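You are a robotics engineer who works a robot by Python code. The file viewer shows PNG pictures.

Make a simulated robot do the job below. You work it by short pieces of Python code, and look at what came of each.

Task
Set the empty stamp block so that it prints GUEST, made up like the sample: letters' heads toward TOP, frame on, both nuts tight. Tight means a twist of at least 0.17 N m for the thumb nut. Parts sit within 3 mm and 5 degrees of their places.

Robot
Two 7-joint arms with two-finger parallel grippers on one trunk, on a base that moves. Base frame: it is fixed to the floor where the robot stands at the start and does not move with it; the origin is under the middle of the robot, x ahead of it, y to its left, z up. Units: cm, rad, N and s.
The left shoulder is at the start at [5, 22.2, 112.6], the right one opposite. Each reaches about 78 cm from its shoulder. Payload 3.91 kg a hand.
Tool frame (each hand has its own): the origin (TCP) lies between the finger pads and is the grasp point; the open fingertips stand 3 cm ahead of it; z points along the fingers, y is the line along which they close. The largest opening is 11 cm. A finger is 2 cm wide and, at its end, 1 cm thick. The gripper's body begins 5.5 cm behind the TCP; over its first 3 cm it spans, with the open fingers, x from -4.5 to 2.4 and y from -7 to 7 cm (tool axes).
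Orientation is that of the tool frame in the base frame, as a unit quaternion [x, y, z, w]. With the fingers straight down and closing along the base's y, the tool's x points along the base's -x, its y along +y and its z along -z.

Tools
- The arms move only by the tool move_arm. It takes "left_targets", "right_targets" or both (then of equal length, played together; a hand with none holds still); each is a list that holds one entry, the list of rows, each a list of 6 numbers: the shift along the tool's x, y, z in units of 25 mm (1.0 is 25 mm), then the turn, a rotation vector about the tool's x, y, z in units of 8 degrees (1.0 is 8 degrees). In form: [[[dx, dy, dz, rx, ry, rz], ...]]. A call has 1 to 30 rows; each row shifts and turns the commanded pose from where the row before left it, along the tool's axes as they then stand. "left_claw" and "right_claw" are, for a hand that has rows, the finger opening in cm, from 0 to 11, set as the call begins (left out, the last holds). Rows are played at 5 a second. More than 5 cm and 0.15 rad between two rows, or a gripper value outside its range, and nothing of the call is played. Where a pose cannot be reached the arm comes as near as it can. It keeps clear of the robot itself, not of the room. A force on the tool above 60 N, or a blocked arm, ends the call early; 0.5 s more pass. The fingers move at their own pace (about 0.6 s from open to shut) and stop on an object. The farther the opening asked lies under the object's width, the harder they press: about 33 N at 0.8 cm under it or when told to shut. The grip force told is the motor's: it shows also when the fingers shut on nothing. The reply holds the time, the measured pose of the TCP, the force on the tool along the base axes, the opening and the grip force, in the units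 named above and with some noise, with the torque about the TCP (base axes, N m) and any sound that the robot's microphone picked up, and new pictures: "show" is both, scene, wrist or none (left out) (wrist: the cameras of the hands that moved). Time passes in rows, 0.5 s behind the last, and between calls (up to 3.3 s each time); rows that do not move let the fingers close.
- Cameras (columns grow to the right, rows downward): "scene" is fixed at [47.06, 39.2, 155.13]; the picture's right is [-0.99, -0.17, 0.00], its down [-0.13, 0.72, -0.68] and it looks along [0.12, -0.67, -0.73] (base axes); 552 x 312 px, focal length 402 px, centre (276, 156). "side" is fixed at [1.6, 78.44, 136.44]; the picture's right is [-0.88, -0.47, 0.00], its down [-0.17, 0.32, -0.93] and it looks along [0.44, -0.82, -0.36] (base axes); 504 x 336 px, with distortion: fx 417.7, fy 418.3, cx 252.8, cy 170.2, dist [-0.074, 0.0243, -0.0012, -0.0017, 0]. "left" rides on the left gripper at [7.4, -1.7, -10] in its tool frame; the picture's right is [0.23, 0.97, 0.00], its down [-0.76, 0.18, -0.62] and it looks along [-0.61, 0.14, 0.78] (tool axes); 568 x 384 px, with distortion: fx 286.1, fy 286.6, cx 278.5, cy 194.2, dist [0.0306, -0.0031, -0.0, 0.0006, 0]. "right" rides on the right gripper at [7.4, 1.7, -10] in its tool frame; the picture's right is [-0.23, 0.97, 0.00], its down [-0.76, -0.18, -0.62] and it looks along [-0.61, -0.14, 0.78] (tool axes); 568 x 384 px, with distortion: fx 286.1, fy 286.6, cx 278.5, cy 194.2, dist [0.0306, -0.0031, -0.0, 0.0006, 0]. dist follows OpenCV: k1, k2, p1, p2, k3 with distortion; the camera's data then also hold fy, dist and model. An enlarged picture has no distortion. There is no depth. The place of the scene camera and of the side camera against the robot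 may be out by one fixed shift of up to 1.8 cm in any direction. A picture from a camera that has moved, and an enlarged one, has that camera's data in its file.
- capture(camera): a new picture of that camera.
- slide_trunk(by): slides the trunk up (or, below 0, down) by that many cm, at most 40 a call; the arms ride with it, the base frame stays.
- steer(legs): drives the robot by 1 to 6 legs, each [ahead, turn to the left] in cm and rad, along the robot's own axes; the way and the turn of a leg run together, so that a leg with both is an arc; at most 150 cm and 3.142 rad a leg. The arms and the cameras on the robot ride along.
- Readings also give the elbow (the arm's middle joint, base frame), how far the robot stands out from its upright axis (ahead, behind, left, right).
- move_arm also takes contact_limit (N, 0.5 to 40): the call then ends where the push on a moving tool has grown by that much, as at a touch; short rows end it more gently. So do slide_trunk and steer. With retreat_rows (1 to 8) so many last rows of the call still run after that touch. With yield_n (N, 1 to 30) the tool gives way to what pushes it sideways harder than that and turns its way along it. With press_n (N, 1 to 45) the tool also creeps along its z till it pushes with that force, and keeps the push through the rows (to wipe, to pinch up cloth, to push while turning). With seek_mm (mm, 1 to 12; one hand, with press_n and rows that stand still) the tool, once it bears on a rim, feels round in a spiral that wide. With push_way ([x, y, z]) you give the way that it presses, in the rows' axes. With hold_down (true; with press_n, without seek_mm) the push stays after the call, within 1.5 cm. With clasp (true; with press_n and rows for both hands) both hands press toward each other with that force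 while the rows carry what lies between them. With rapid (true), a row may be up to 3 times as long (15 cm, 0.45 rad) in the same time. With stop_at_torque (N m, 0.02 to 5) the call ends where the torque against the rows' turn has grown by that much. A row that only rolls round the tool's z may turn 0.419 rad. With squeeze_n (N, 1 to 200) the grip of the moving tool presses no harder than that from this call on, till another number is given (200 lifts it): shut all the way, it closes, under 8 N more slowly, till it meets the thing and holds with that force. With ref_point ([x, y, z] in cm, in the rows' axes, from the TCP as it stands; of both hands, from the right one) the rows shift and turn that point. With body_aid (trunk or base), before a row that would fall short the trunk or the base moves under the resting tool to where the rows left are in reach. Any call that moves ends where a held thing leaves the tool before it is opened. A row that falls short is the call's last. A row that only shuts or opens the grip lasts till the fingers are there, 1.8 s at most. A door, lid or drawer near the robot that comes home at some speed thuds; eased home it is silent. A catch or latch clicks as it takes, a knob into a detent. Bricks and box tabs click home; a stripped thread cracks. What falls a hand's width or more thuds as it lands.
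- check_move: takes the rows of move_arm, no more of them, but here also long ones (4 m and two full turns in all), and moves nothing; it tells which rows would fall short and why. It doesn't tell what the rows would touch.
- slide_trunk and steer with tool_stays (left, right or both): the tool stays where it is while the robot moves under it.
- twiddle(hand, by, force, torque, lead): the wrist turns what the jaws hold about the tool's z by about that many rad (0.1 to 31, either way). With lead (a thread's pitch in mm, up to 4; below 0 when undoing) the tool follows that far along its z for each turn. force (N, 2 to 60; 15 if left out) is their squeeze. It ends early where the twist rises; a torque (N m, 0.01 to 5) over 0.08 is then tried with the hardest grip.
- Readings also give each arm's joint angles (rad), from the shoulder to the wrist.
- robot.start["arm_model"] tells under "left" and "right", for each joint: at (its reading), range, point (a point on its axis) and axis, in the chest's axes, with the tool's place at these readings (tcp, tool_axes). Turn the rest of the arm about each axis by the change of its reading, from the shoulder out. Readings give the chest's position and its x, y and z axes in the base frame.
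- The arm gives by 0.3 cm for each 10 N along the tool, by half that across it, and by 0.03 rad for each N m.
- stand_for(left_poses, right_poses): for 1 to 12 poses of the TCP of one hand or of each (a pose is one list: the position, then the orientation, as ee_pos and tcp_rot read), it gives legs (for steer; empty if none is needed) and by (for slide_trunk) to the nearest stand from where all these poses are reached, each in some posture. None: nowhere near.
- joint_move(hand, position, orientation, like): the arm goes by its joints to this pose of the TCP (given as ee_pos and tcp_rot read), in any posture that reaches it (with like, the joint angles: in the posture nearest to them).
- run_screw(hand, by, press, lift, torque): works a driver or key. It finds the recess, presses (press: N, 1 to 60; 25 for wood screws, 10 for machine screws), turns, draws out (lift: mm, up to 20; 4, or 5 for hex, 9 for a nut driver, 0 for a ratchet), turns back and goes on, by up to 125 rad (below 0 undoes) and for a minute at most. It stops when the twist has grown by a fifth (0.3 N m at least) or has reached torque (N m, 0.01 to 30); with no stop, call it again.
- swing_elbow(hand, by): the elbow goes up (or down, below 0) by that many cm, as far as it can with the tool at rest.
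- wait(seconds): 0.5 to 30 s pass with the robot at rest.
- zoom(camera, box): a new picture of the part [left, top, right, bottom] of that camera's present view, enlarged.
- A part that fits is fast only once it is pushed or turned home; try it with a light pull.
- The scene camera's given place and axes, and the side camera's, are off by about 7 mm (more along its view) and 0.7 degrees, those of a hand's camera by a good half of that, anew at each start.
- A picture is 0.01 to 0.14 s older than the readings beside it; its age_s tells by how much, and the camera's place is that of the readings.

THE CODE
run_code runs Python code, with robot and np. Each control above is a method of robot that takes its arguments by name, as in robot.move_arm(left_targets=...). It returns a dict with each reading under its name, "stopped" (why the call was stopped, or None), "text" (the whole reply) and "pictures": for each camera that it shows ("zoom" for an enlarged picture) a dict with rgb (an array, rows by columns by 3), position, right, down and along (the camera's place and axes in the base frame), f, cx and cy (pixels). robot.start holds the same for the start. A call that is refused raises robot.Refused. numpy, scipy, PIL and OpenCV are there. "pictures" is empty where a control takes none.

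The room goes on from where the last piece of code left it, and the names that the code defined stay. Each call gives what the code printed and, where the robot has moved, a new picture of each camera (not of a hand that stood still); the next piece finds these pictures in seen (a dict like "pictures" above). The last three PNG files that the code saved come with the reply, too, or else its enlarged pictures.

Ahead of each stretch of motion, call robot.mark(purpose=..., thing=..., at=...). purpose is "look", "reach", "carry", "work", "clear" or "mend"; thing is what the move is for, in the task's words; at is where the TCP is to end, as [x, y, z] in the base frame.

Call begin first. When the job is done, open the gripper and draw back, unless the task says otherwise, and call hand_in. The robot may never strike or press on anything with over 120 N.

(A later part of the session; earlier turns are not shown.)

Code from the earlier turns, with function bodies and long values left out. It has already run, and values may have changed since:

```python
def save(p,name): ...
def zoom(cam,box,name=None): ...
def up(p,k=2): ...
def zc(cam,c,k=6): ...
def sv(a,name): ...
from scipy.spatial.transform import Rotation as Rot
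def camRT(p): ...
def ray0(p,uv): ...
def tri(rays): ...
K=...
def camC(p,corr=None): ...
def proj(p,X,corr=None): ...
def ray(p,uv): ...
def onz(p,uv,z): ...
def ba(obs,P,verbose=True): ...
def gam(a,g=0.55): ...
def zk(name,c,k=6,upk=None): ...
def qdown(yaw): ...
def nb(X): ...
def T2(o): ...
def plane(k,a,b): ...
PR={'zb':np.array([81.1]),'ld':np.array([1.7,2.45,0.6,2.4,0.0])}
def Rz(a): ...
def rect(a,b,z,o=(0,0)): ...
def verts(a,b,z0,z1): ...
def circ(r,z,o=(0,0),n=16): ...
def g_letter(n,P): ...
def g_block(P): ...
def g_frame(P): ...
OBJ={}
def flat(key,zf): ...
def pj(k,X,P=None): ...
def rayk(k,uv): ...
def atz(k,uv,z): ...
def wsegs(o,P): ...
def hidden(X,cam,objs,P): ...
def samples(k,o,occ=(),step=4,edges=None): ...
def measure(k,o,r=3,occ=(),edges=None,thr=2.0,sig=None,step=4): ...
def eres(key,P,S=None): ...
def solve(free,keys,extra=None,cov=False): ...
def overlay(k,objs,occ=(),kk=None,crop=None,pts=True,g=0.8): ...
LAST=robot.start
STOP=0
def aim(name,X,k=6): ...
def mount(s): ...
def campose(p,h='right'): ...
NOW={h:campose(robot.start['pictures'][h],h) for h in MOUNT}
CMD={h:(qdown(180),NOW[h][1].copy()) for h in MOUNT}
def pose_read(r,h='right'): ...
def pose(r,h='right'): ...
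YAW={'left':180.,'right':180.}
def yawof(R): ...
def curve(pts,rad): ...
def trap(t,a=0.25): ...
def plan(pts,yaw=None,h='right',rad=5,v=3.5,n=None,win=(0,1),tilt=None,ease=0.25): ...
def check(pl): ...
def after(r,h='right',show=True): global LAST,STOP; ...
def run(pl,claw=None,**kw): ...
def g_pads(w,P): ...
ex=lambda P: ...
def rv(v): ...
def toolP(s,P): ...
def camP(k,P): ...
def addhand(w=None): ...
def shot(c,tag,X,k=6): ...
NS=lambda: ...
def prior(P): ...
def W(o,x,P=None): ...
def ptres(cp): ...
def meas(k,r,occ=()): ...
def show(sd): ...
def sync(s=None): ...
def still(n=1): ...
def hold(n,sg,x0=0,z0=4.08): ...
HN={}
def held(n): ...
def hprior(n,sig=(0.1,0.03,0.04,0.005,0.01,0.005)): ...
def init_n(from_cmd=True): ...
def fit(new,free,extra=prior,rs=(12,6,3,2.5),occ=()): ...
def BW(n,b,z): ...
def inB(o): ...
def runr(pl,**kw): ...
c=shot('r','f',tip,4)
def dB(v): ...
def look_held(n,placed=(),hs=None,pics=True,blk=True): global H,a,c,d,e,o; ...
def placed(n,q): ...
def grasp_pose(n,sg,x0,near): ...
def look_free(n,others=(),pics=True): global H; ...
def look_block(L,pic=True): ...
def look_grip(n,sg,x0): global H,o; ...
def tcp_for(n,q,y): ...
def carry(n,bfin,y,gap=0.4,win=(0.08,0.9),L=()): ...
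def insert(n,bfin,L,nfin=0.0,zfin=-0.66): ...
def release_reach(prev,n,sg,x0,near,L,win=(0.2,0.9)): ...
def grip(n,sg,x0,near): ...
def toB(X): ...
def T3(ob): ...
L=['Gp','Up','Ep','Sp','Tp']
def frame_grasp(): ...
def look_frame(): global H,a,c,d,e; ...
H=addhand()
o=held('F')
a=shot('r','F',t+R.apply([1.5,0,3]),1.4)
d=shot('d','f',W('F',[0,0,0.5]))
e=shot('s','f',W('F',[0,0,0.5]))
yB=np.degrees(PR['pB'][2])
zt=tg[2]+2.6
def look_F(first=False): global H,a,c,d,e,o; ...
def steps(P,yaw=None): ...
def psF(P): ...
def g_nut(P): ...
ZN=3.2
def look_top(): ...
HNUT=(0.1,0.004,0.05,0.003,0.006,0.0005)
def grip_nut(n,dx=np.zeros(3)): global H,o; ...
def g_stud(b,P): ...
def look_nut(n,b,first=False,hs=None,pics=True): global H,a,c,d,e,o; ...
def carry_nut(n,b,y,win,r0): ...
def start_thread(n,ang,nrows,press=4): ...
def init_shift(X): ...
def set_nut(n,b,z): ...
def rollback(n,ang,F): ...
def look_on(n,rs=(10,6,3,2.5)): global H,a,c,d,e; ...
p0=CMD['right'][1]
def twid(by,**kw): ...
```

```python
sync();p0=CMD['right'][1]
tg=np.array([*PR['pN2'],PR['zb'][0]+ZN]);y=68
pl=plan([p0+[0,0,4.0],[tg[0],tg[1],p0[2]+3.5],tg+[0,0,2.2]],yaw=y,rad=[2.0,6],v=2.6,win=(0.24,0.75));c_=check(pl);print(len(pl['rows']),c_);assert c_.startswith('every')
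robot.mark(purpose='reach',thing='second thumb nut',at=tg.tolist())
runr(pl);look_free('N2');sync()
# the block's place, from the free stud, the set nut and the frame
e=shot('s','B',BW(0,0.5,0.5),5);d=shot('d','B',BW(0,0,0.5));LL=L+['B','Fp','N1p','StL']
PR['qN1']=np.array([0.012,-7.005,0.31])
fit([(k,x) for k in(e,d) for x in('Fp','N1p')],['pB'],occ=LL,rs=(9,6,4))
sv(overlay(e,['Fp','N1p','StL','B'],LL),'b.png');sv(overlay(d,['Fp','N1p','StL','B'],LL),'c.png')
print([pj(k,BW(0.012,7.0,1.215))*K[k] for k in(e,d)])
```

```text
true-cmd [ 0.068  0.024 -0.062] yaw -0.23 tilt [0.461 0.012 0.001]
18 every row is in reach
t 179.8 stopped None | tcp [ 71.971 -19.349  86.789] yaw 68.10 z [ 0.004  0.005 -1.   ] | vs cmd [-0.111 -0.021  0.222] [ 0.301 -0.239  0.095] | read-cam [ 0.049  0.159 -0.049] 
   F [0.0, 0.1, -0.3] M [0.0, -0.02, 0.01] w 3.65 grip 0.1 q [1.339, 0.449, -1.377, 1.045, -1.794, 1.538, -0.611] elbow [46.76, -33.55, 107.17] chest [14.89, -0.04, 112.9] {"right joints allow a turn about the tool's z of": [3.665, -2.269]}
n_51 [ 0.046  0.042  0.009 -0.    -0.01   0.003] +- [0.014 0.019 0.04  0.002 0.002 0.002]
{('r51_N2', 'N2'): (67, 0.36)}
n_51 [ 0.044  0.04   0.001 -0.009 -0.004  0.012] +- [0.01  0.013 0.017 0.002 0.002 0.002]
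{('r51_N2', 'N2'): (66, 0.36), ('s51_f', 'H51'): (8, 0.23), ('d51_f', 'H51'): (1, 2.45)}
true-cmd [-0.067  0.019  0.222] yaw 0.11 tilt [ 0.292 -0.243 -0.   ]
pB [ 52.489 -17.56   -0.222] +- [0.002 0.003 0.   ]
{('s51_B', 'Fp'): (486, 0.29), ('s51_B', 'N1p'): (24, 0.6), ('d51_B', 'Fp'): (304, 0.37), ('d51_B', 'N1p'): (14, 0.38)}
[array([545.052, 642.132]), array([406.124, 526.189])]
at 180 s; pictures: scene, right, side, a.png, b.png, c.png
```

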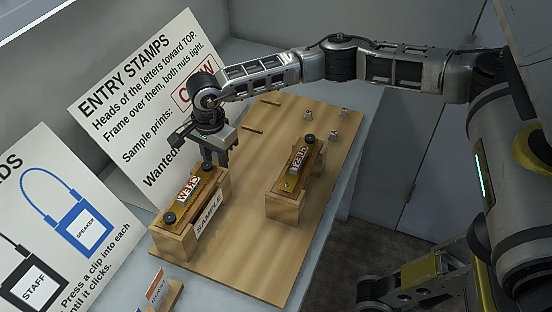

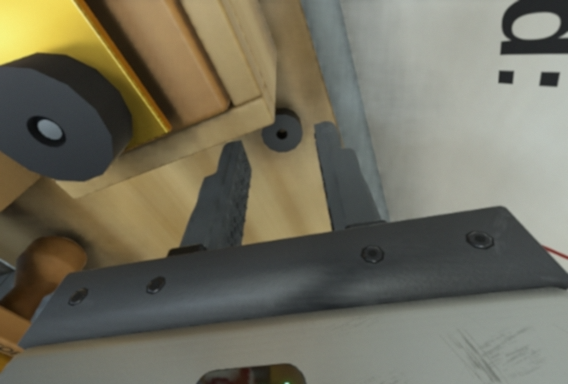

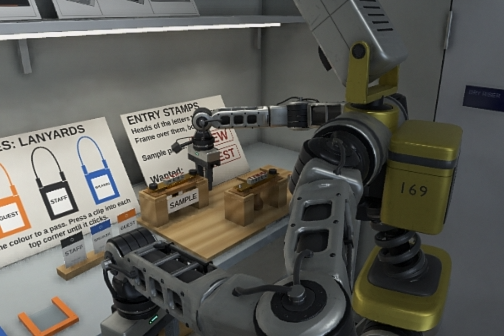

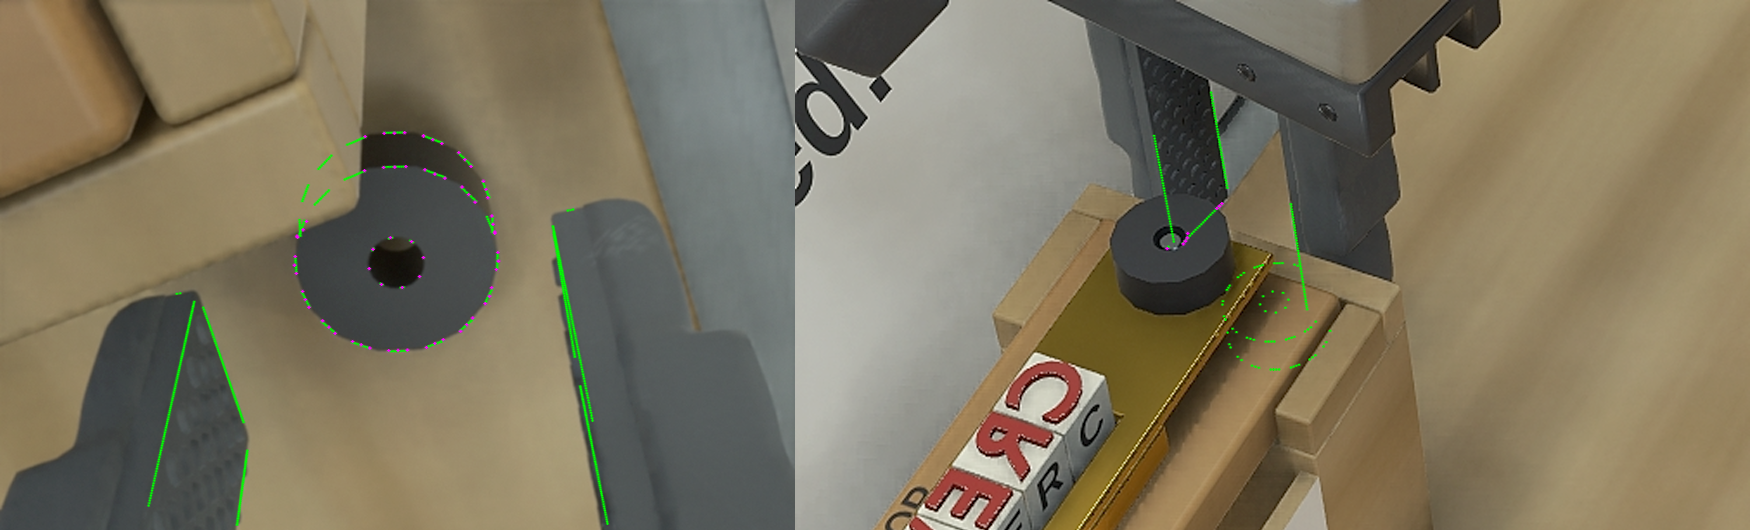

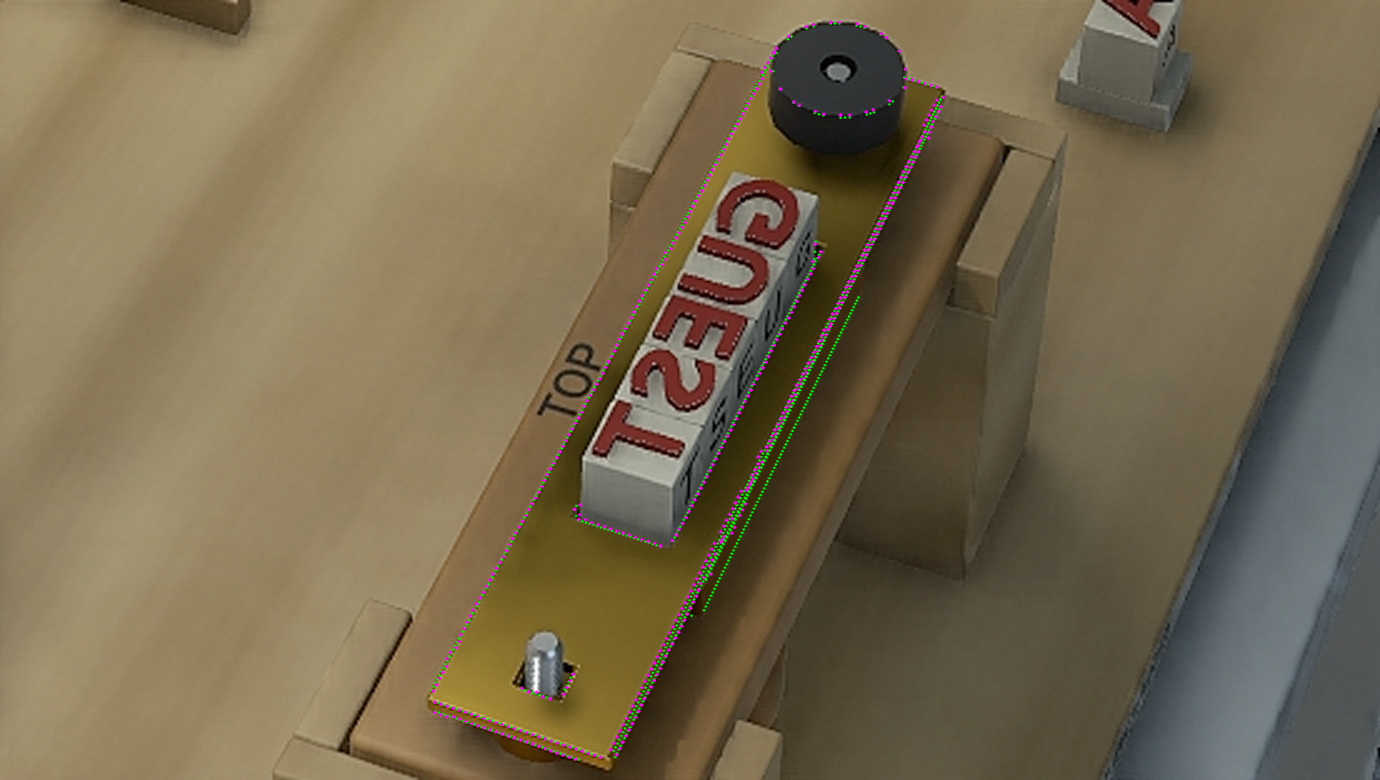

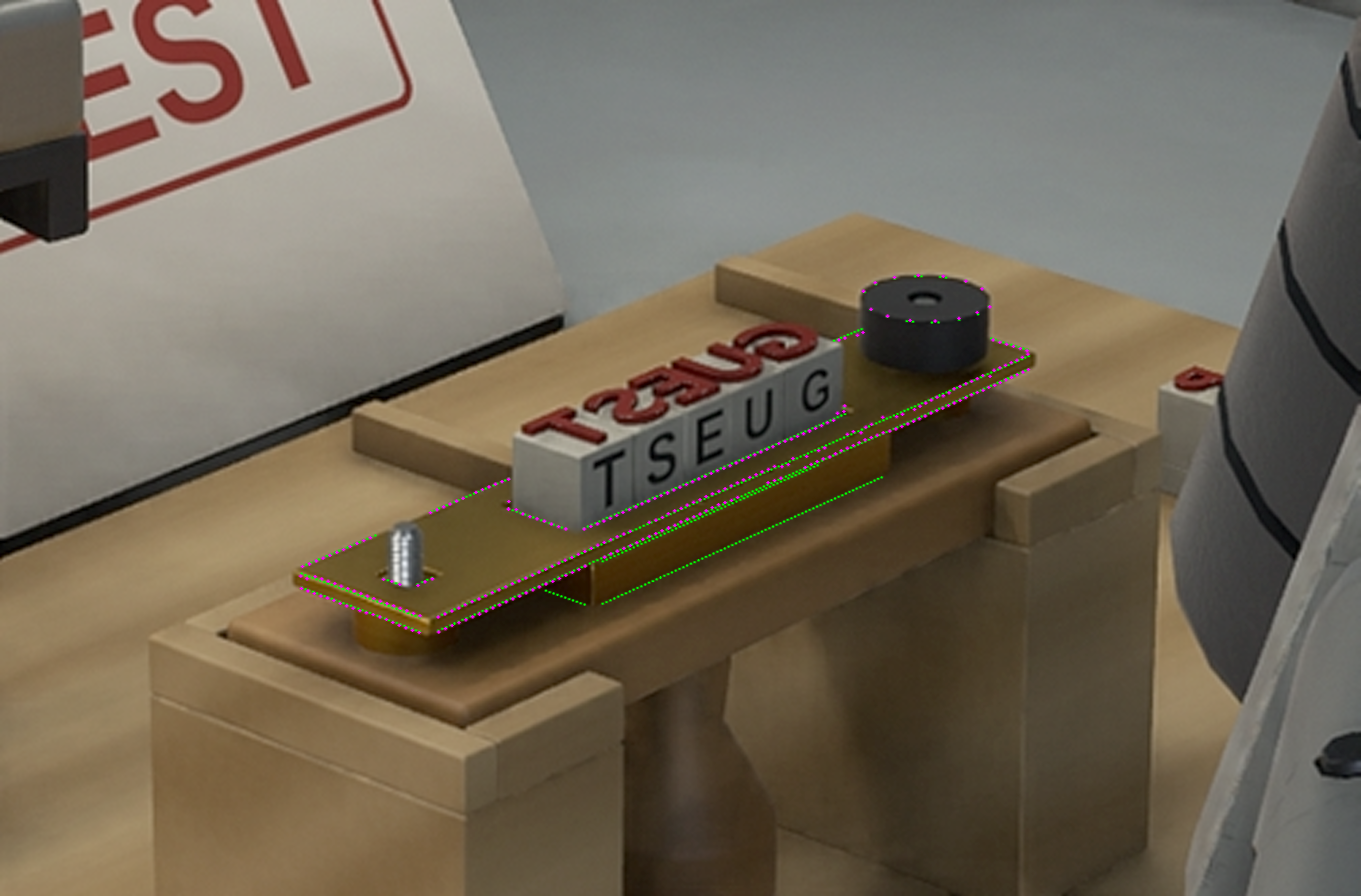

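```python
R,t=toolP(STOP,PR);CMD['right']=(Rot.from_matrix(R),t.copy())
def grip_nut(n,dx=np.zeros(3)):
    global H,o
    tg=np.array([*PR['p'+n],PR['zb'][0]+ZN])+dx
    robot.mark(purpose='reach',thing='second thumb nut',at=tg.tolist())
    r=run(plan([tg],n=5,tilt=[0,0,0]),contact_limit=6);assert not r['stopped']
    run(still(1),claw=0,squeeze_n=16)
    H=addhand();init_n();hold(n,1,0,ZN);o=held(n);R,t=NOW['right'];tip=t+R.apply([0,0,2.6])
    c=shot('r','f',tip,4)
    fit([(c,o)],['h_'+n],hprior(n,HNUT),occ=[o],rs=(14,8,4,3))
    sv(overlay(c,[o,H],kk=1.4,g=.5),'c.png')
grip_nut('N2')
assert 2.2<LAST['right_width']<2.45 and abs(PR['h_N2'][0])<0.3
yB=np.degrees(PR['pB'][2])
p0=CMD['right'][1];tg=tcp_for('N2',[0.01,7.0,1.6],yB+90);zt=tg[2]+3.0
pl=plan([[p0[0],p0[1],zt],[tg[0],tg[1],zt],tg],yaw=yB+90,rad=[6,2.4],v=2.6,win=(0.3,0.85),ease=0.28);c_=check(pl);print(len(pl['rows']),c_);assert c_.startswith('every')
robot.mark(purpose='carry',thing='second thumb nut',at=tcp_for('N2',[0,7,1.1],yB+90).tolist())
runr(pl);q=look_nut('N2',7.0,True)
```

```text
t 181.5 stopped None | tcp [ 72.302 -19.265  84.353] yaw 68.15 z [-0.004  0.004 -1.   ] | vs cmd [ 0.221  0.064 -0.015] [0.239 0.245 0.047] | read-cam [-0.062  0.095 -0.163] 
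   F [0.4, -0.7, -0.9] M [0.0, 0.0, 0.01] w 3.65 grip 0.1 q [1.306, 0.415, -1.391, 0.979, -1.805, 1.496, -0.642] elbow [47.02, -32.43, 105.91] chest [14.89, -0.04, 112.9] {"right joints allow a turn about the tool's z of": [3.665, -2.269]}
t 182.5 stopped None | tcp [ 72.305 -19.257  84.353] yaw 68.17 z [-0.004  0.004 -1.   ] | vs cmd [ 0.223  0.072 -0.015] [0.233 0.237 0.059] | read-cam [-0.055  0.097 -0.173] 
   F [0.5, 0.4, -0.3] M [-0.02, 0.0, -0.01] w 2.16 grip 16.0 q [1.306, 0.415, -1.391, 0.977, -1.805, 1.496, -0.642] elbow [46.72, -32.54, 106.01] chest [14.89, -0.03, 112.9] {'left_mean force': [0.06, -0.12, 0.06], 'right_mean force': [-0.08, 0.19, -0.09], "right joints allow a turn about the tool's z of": [3.665, -2.269]}
h_N2 [-0.198 -0.003  3.083 -0.106 -0.042 -0.   ] +- [0.017 0.003 0.026 0.003 0.004 0.   ]
{('r53_f', 'N2@53'): (68, 0.35)}
Traceback (most recent call last):
  File "code59", line 14, in <module>
    assert 2.2<LAST['right_width']<2.45 and abs(PR['h_N2'][0])<0.3
           ^^^^^^^^^^^^^^^^^^^^^^^^^^^^^^^^^^^^^^^^^^^^^^^^^^^^^^^
AssertionError
at 183 s; pictures: scene, right, side, c.png
```

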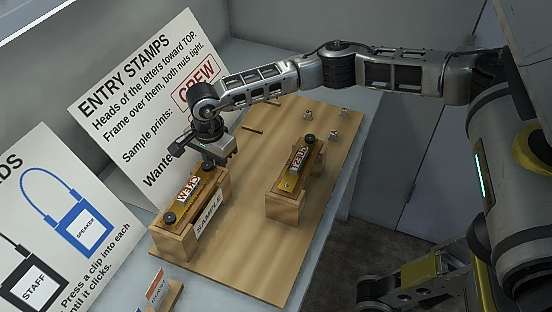

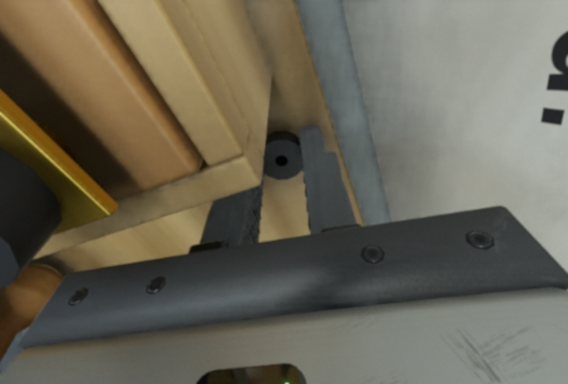

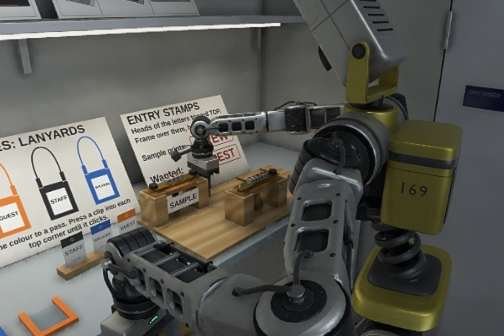

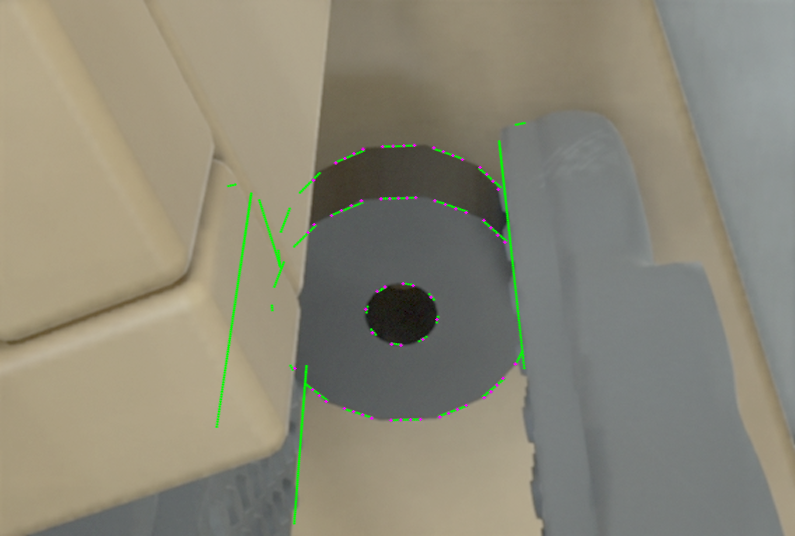

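```python
PR['n_%d'%STOP]=PR['n_51'].copy();sync()
yB=np.degrees(PR['pB'][2]);HN['N2']=(HN['N2'][0],np.array([-0.2,0,3.14,0,0,0.]))
p0=CMD['right'][1];tg=tcp_for('N2',[0.01,7.0,1.68],yB+90);zt=tg[2]+3.0
pl=plan([[p0[0],p0[1],zt],[tg[0],tg[1],zt],tg],yaw=yB+90,rad=[6,2.4],v=2.6,win=(0.3,0.85),ease=0.28);c_=check(pl);print(len(pl['rows']),c_);assert c_.startswith('every')
robot.mark(purpose='carry',thing='second thumb nut',at=tcp_for('N2',[0,7,1.1],yB+90).tolist())
runr(pl);q=look_nut('N2',7.0,True)
```

```text
true-cmd [ 0.268  0.111 -0.014] yaw 0.07 tilt [0.224 0.233 0.   ]
19 every row is in reach
t 186.7 stopped None | tcp [ 53.687 -10.624  95.47 ] yaw 77.28 z [-0.002  0.002 -1.   ] | vs cmd [-0.397 -0.082 -0.057] [ 0.143  0.122 -0.017] | read-cam [ 0.033  0.044 -0.1  ] 
   F [0.3, -0.8, 0.5] M [0.0, 0.04, 0.03] w 2.16 grip 15.4 q [1.449, 0.611, -1.377, 1.955, -1.616, 1.719, -0.023] elbow [44.98, -37.68, 110.1] chest [14.89, -0.04, 112.89] {"right joints allow a turn about the tool's z of": [2.967, -2.967]}
n_54 [ 0.45   0.025 -0.017 -0.016 -0.057  0.046] +- [0.012 0.015 0.023 0.002 0.002 0.002]
h_N2 [-0.173 -0.002  3.056 -0.007  0.055 -0.   ] +- [0.013 0.003 0.022 0.003 0.005 0.   ]
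{('r54_f', 'N2@54'): (57, 0.47), ('r54_B', 'Fp'): (59, 0.7), ('d54_B', 'N2@54'): (12, 0.41), ('s54_B', 'N2@54'): (30, 0.73)}
nut from stud [ 0.07  -0.014  1.633] tilt [ 0.085 -0.164]
at 187 s; pictures: scene, right, side, a.png, b.png
```

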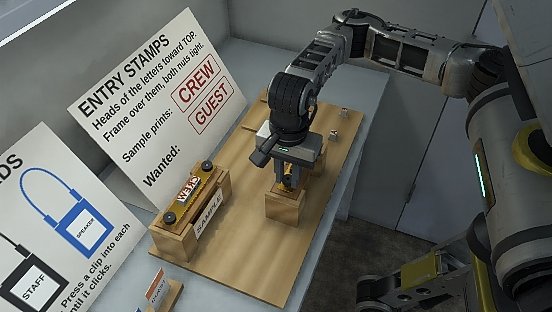

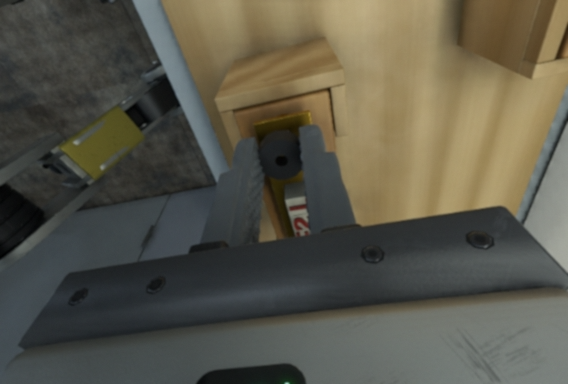

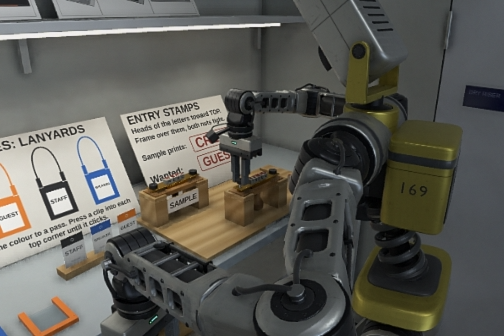

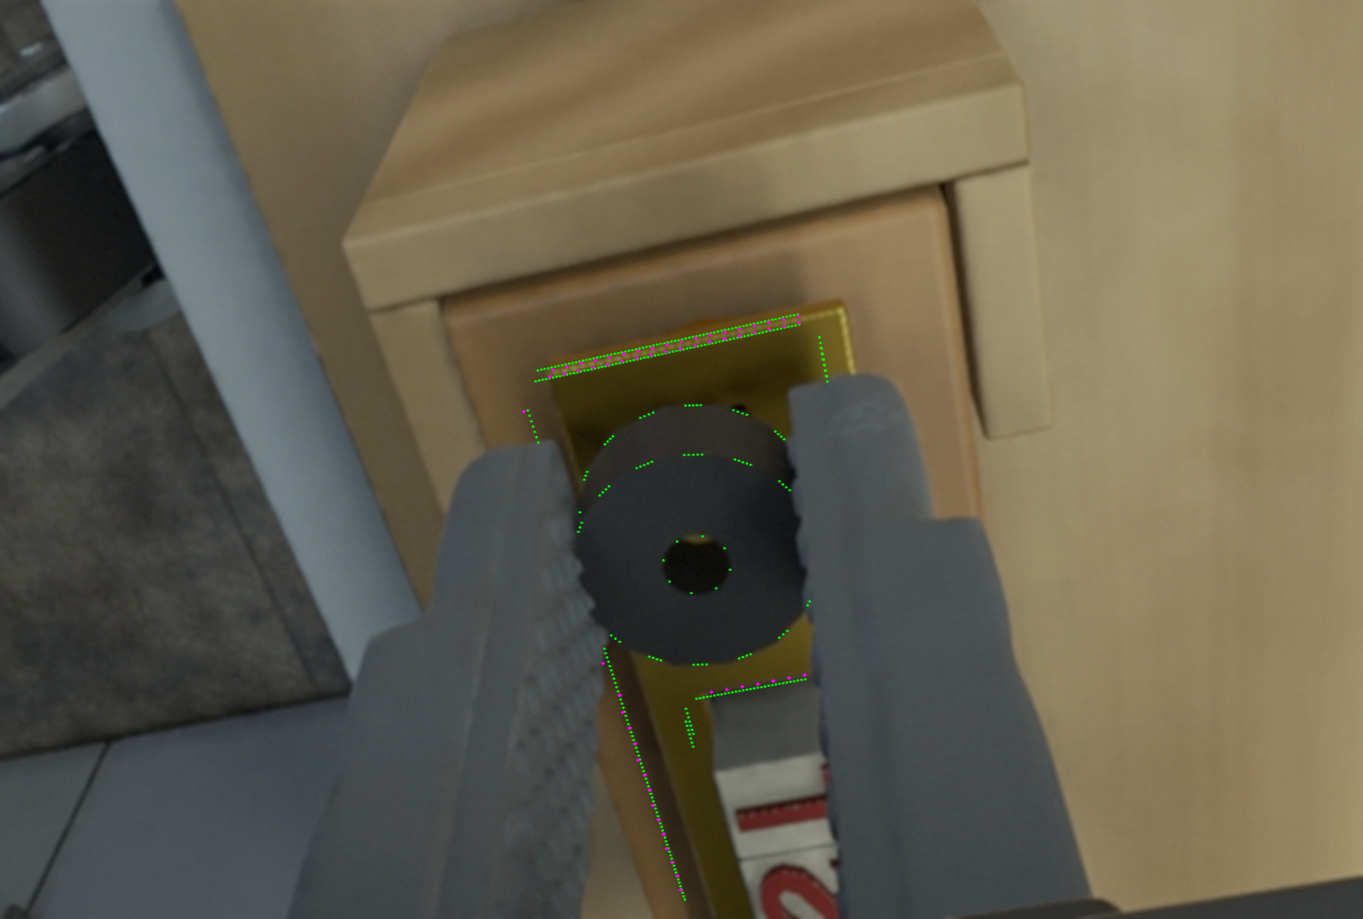

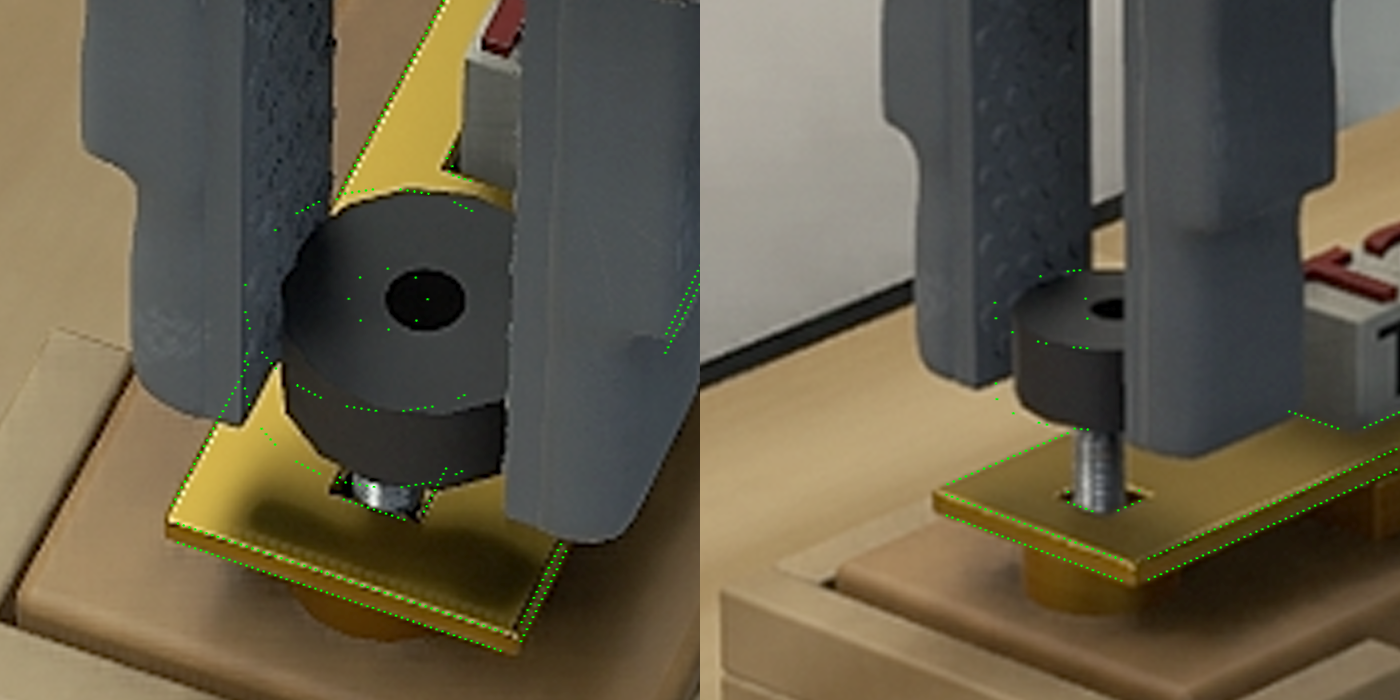

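```python
def refit_nut(n,b,guess):
    init_shift(BW(guess[0],b+guess[1],guess[2]));LL=L+['Fp',o,'StR','StL']
    fit([(c,o),(a,'Fp'),(d,o),(e,o)],['n_%d'%STOP,'h_'+n],hprior(n,HNUT),rs=(10,6,4,3,2.5),occ=LL)
    q=inB(o)[0]-[0,b,0];print('nut from stud',q,np.degrees((Rz(PR['pB'][2]).T@OBJ[o][1](PR)[0])[:2,2]))
    sv(overlay(a,[o,'Fp'],LL+[H],kk=1.6),'a.png');sv(np.hstack([overlay(k,[o,'Fp'],LL+[H],kk=4,crop=700,pts=False) for k in(e,d)]),'b.png');return q
q=refit_nut('N2',7.0,[-0.24,-0.03,1.62])
```

```text
n_54 [ 0.142  0.019  0.021  0.057 -0.068  0.11 ] +- [0.009 0.014 0.021 0.002 0.002 0.002]
h_N2 [-0.173 -0.001  3.047 -0.077 -0.2   -0.   ] +- [0.013 0.003 0.021 0.003 0.004 0.   ]
{('r54_f', 'N2@54'): (57, 0.52), ('r54_B', 'Fp'): (78, 0.3), ('d54_B', 'N2@54'): (15, 0.25), ('s54_B', 'N2@54'): (49, 0.15)}
nut from stud [-0.228 -0.083  1.68 ] [0.02  0.017]
at 187 s; pictures: a.png, b.png
```

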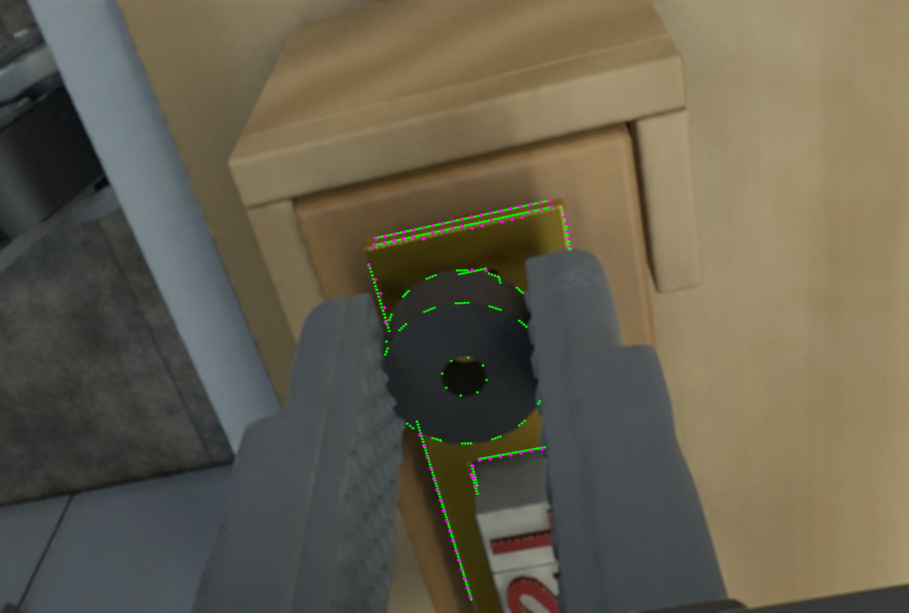

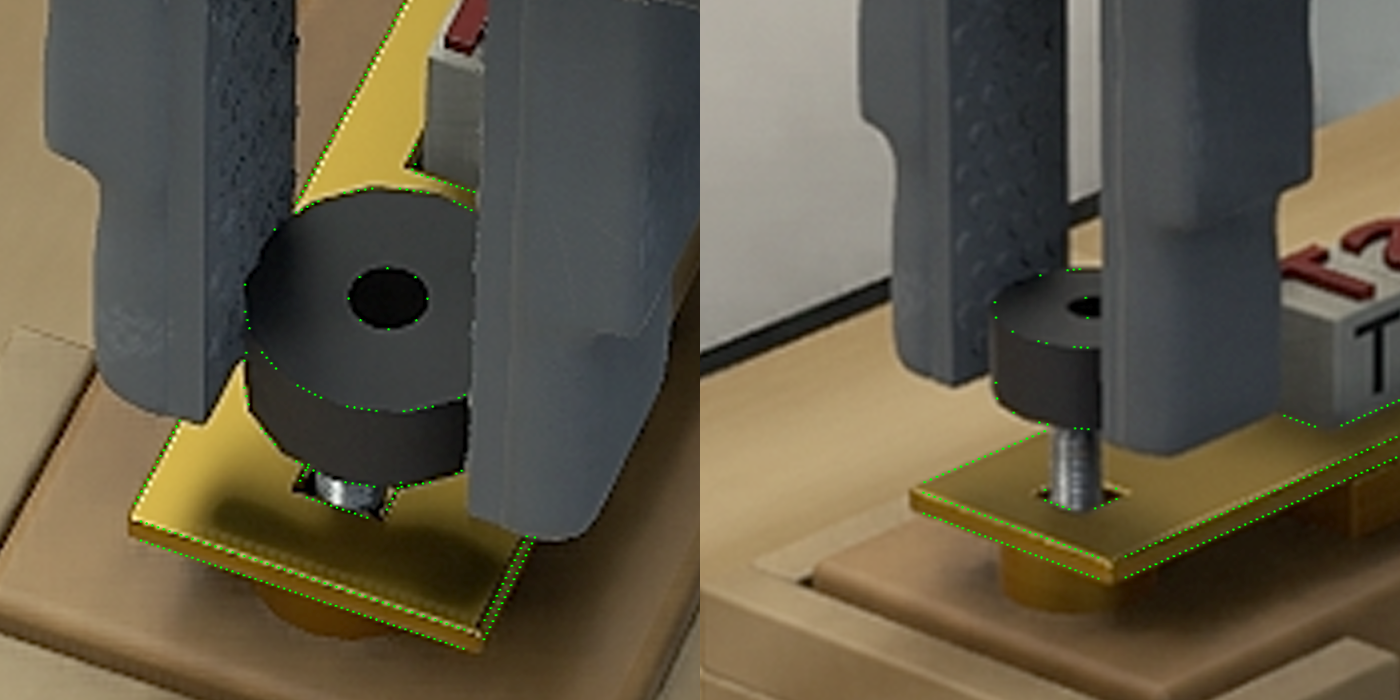

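```python
sync();p0=CMD['right'][1];zc0=NOW['right'][1][2];q0=q.copy()
zs=[1.55,1.42,1.31,1.21,1.12,1.03,0.94,0.85,0.76,0.67,0.58]
r=run(steps([p0+dB([0.01-q[0],-q[1],z-q[2]]) for z in zs]),contact_limit=3)
look_nut('N2',7.0,pics=False)
q=refit_nut('N2',7.0,[0.01,0,q0[2]+NOW['right'][1][2]-zc0])
```

```text
true-cmd [-0.255 -0.063 -0.035] yaw 0.09 tilt [0.2   0.055 0.   ]
t 188.7 stopped stopped in row 7 (right hand): the force on the tool changed by as much as was asked; the commanded pose now lies on the row's line, as far along as the tool got | tcp [ 54.027 -10.426  95.122] yaw 77.30 z [-0.     0.001 -1.   ] | vs cmd [-0.053  0.15   0.73 ] [ 0.081  0.023 -0.089] | read-cam [-0.037  0.026 -0.292] 
   F [-0.2, -0.2, 1.3] M [-0.04, -0.01, -0.03] w 2.16 grip 15.6 q [1.44, 0.606, -1.384, 1.943, -1.63, 1.712, -0.03] elbow [45.05, -37.55, 110.05] chest [14.89, -0.04, 112.89] {"right joints allow a turn about the tool's z of": [2.967, -2.967], 'stopped in row 7 (right hand)': "the force on the tool changed by as much as was asked; the commanded pose now lies on the row's line, as far along as the tool got"}
n_55 [ 0.079 -0.048 -0.135  0.051 -0.075  0.07 ] +- [0.009 0.014 0.021 0.002 0.002 0.002]
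h_N2 [-0.185 -0.002  3.065 -0.099 -0.131 -0.   ] +- [0.013 0.003 0.021 0.003 0.004 0.   ]
{('r55_f', 'N2@55'): (58, 0.45), ('r55_B', 'Fp'): (70, 0.73), ('d55_B', 'N2@55'): (16, 0.17), ('s55_B', 'N2@55'): (49, 0.18)}
nut from stud [0.018 0.091 1.157] tilt [-0.122 -0.009]
n_55 [ 0.079 -0.049 -0.137  0.053 -0.071  0.067] +- [0.009 0.014 0.022 0.002 0.002 0.002]
h_N2 [-0.185 -0.002  3.066 -0.093 -0.113 -0.   ] +- [0.013 0.003 0.021 0.003 0.004 0.   ]
{('r55_f', 'N2@55'): (58, 0.46), ('r55_B', 'Fp'): (70, 0.72), ('d55_B', 'N2@55'): (15, 0.15), ('s55_B', 'N2@55'): (49, 0.18)}
nut from stud [0.019 0.09  1.155] [-0.111 -0.029]
at 189 s; pictures: scene, right, side, a.png, b.png
```

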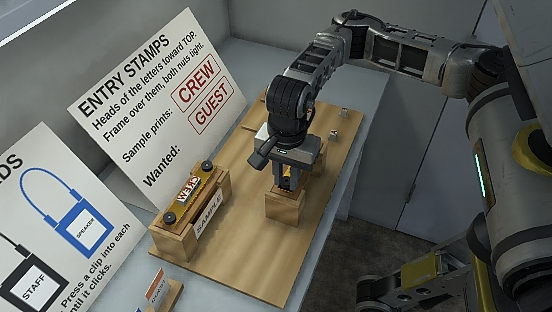

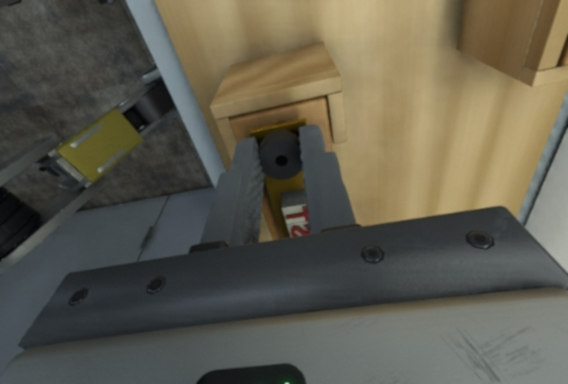

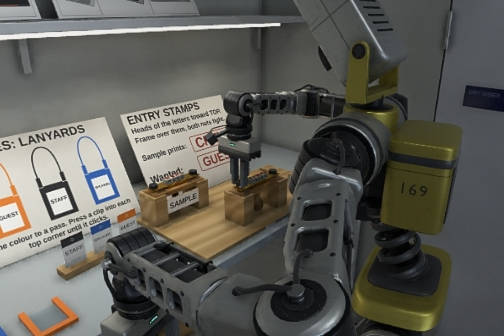

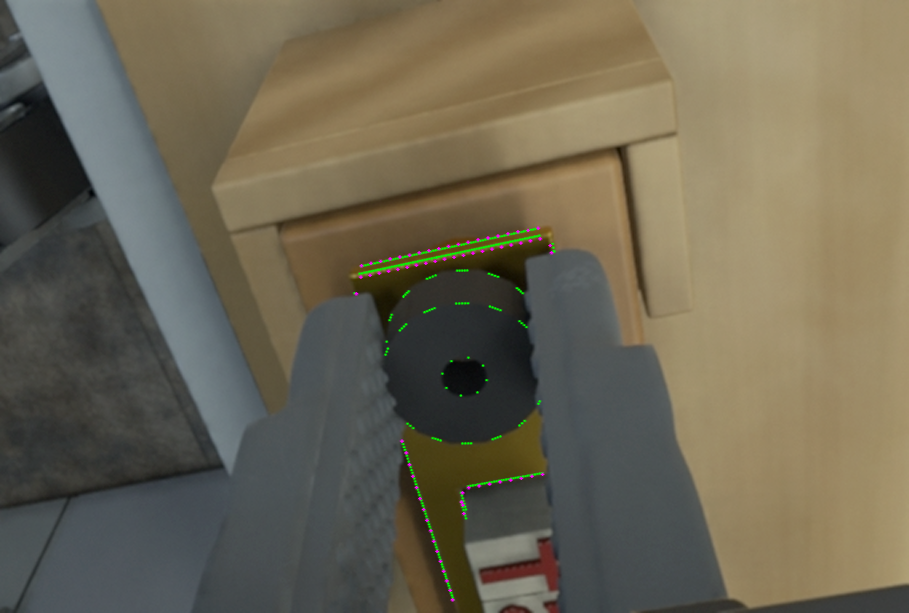

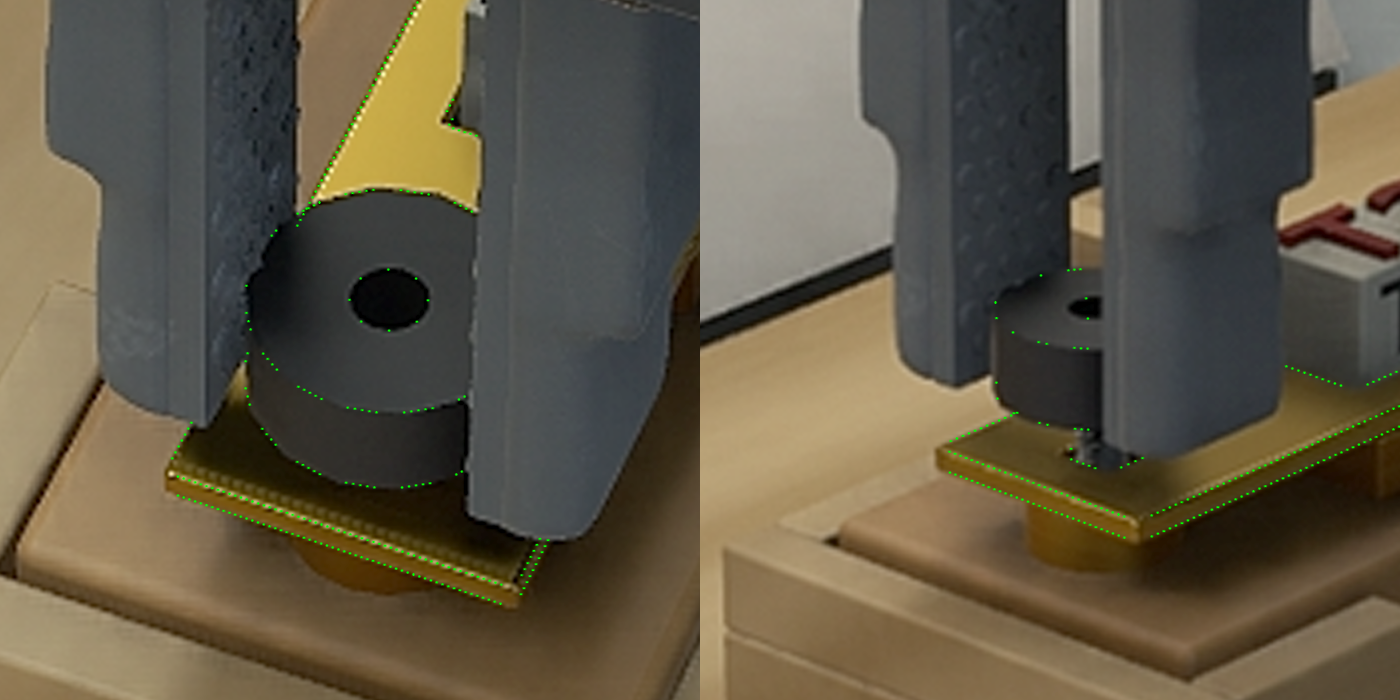

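```python
sync();x0=-0.18;ang=2.85;R,p=CMD['right'];ax_=p+R.apply([x0-0.08,0,0]);zc0=NOW['right'][1][2];q0=q.copy()
robot.mark(purpose='work',thing='second thumb nut',at=(p-[0,0,0.45]).tolist())
r=robot.move_arm(right_targets=[[[-0.08/2.5,0,0,0,0,0.5]]+[[0,0,0,0,0,(np.degrees(ang)-4)/11/8]]*11],ref_point=[x0,0,0],press_n=4,stop_at_torque=0.12)
YAW['right']-=np.degrees(ang);R=qdown(YAW['right']);CMD['right']=(R,ax_-R.apply([x0,0,0]));after(r);print('sank',zc0-NOW['right'][1][2])
look_nut('N2',7.0,pics=False)
q=refit_nut('N2',7.0,[0.01,0,max(0.68,q0[2]+NOW['right'][1][2]-zc0)])
```

```text
true-cmd [0.027 0.101 0.593] yaw -0.02 tilt [ 0.134 -0.049 -0.   ]
t 191.5 stopped None | tcp [ 54.053 -10.77   94.507] yaw -86.20 z [ 0.002  0.003 -1.   ] | vs cmd [-0.009  0.139 -0.478] [ 0.184 -0.131 -0.273] | read-cam [-0.013 -0.19  -0.047] 
   F [0.4, 0.8, 1.3] M [-0.02, -0.11, -0.01] w 2.16 grip 16.9 q [1.346, 0.604, -1.29, 1.951, -1.691, 1.775, 2.806] elbow [44.66, -37.58, 107.67] chest [14.89, -0.03, 112.89] {"right joints allow a turn about the tool's z of": [0.175, -5.76]}
sank 0.6146390409435725
n_56 [ 0.065 -0.166 -0.028  0.026 -0.025  0.129] +- [0.007 0.016 0.02  0.002 0.002 0.001]
h_N2 [-0.169 -0.002  3.039 -0.059  0.163  0.   ] +- [0.012 0.003 0.019 0.003 0.004 0.   ]
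{('r56_f', 'N2@56'): (53, 0.49), ('r56_B', 'Fp'): (131, 0.46), ('d56_B', 'N2@56'): (26, 0.15), ('s56_B', 'N2@56'): (62, 0.19)}
nut from stud [ 0.092 -0.005  0.676] tilt [-0.096 -0.067]
n_56 [ 0.065 -0.166 -0.029  0.026 -0.025  0.129] +- [0.007 0.016 0.02  0.002 0.002 0.001]
h_N2 [-0.169 -0.002  3.039 -0.059  0.163  0.   ] +- [0.012 0.003 0.019 0.003 0.004 0.   ]
{('r56_f', 'N2@56'): (53, 0.49), ('r56_B', 'Fp'): (131, 0.46), ('d56_B', 'N2@56'): (26, 0.15), ('s56_B', 'N2@56'): (62, 0.19)}
nut from stud [ 0.092 -0.005  0.676] [-0.096 -0.067]
at 191 s; pictures: scene, right, side, a.png, b.png
```

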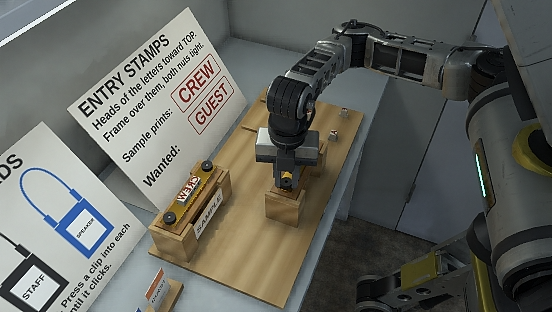

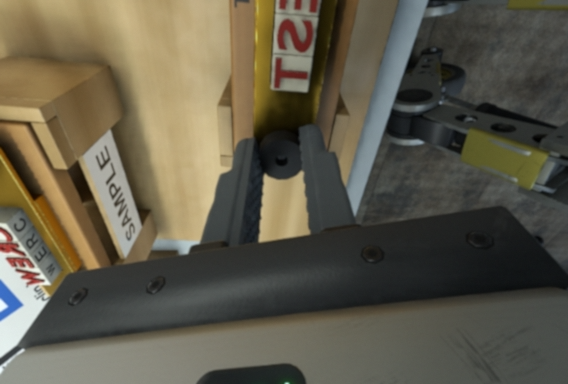

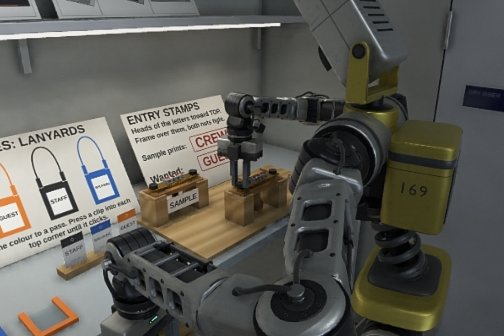

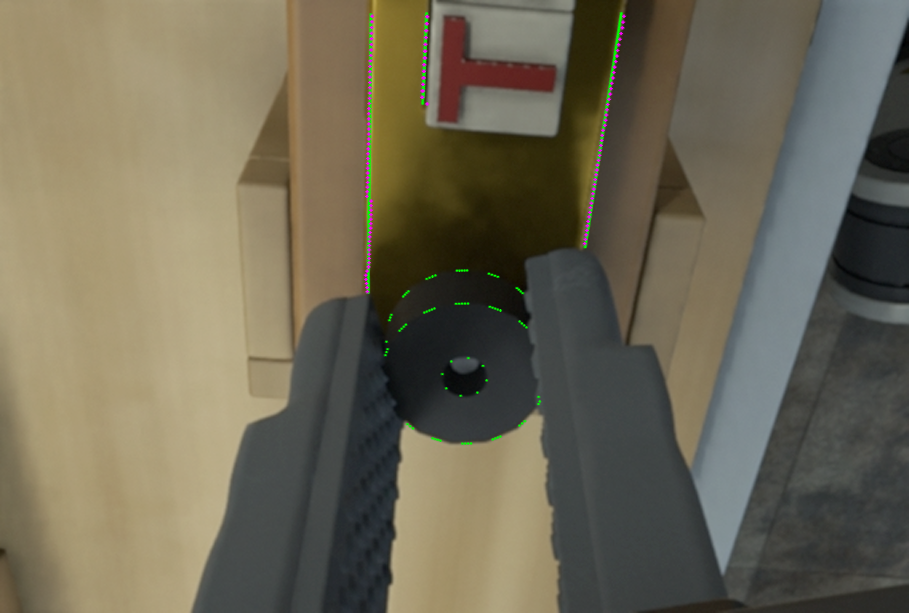

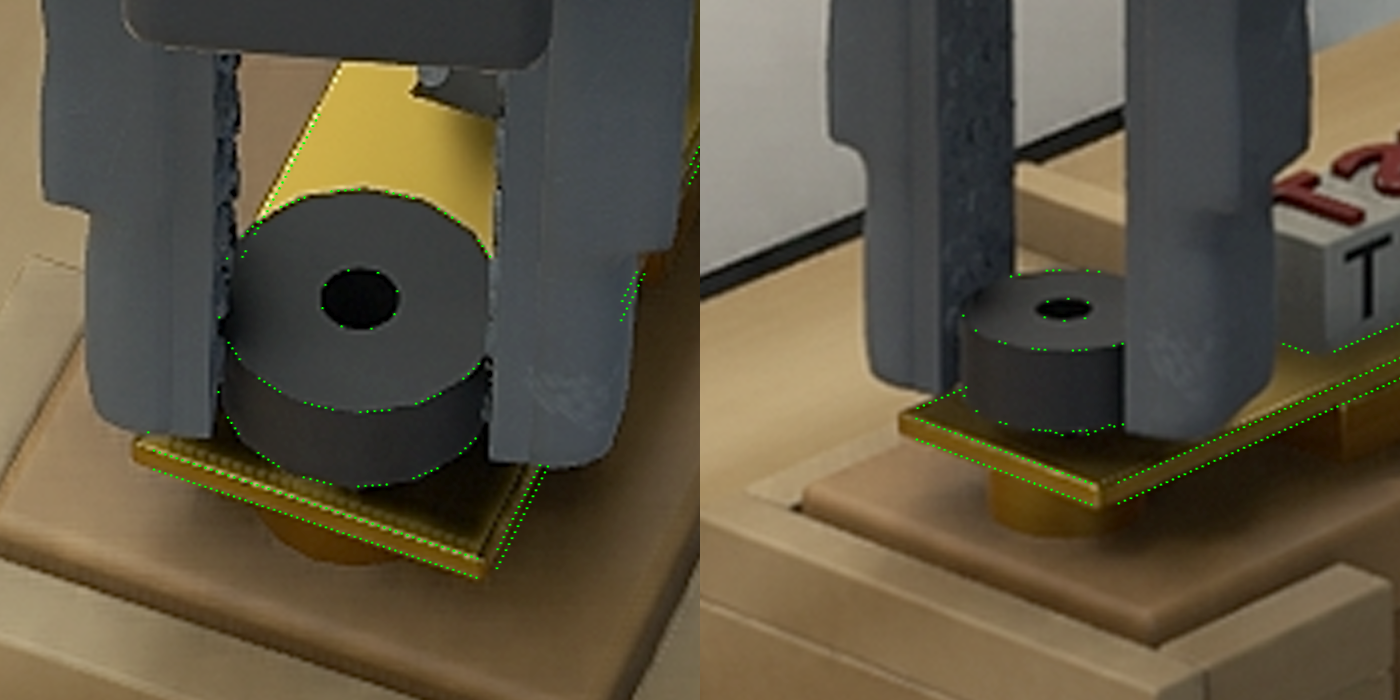

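```python
set_nut('N2',7.0,0.676);PR['qN2'][0]=0.05;sync()
robot.mark(purpose='work',thing='second thumb nut',at=BW(0,7.0,3.6).tolist())
rollback('N2',2.85,[0.5,0.8,2.5]);look_on('N2')
```

```text
true-cmd [ 0.056 -0.028 -0.506] yaw -0.14 tilt [ 0.21  -0.156 -0.   ]
t 194.7 stopped None | tcp [ 53.982 -10.711  94.613] yaw 77.24 z [-0.     0.002 -1.   ] | vs cmd [-0.095  0.031 -0.076] [0.143 0.004 0.01 ] | read-cam [ 0.018  0.011 -0.003] 
   F [0.5, 0.7, 0.0] M [-0.02, -0.03, 0.02] w 3.19 grip 0.0 q [1.403, 0.611, -1.354, 1.95, -1.655, 1.73, -0.035] elbow [45.07, -37.6, 109.18] chest [14.89, -0.03, 112.89] {"right joints allow a turn about the tool's z of": [2.967, -2.967]}
qN2 [0.086 7.    0.684] +- [0.005 0.009 0.01 ]
{('d57_B', 'N2p'): (28, 0.19), ('s57_B', 'N2p'): (73, 0.17)}
n_57 [ 0.083 -0.044 -0.029 -0.003  0.002  0.001] +- [0.011 0.021 0.038 0.002 0.002 0.002]
{('r57_f', 'N2p'): (54, 0.38)}
n_57 [ 0.082 -0.035 -0.024  0.013  0.062  0.161] +- [0.007 0.01  0.011 0.002 0.002 0.001]
qN2 [0.083 7.005 0.689] +- [0.004 0.007 0.008]
{('r57_f', 'N2p'): (53, 0.41), ('r57_B', 'Fp'): (150, 0.72), ('d57_B', 'N2p'): (28, 0.2), ('s57_B', 'N2p'): (73, 0.19), ('d57_B', 'H57'): (8, 0.33), ('s57_B', 'H57'): (20, 0.15)}
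tips from nut bottom [-0.049 -0.004  0.137]
at 195 s; pictures: scene, right, side, a.png, b.png
```

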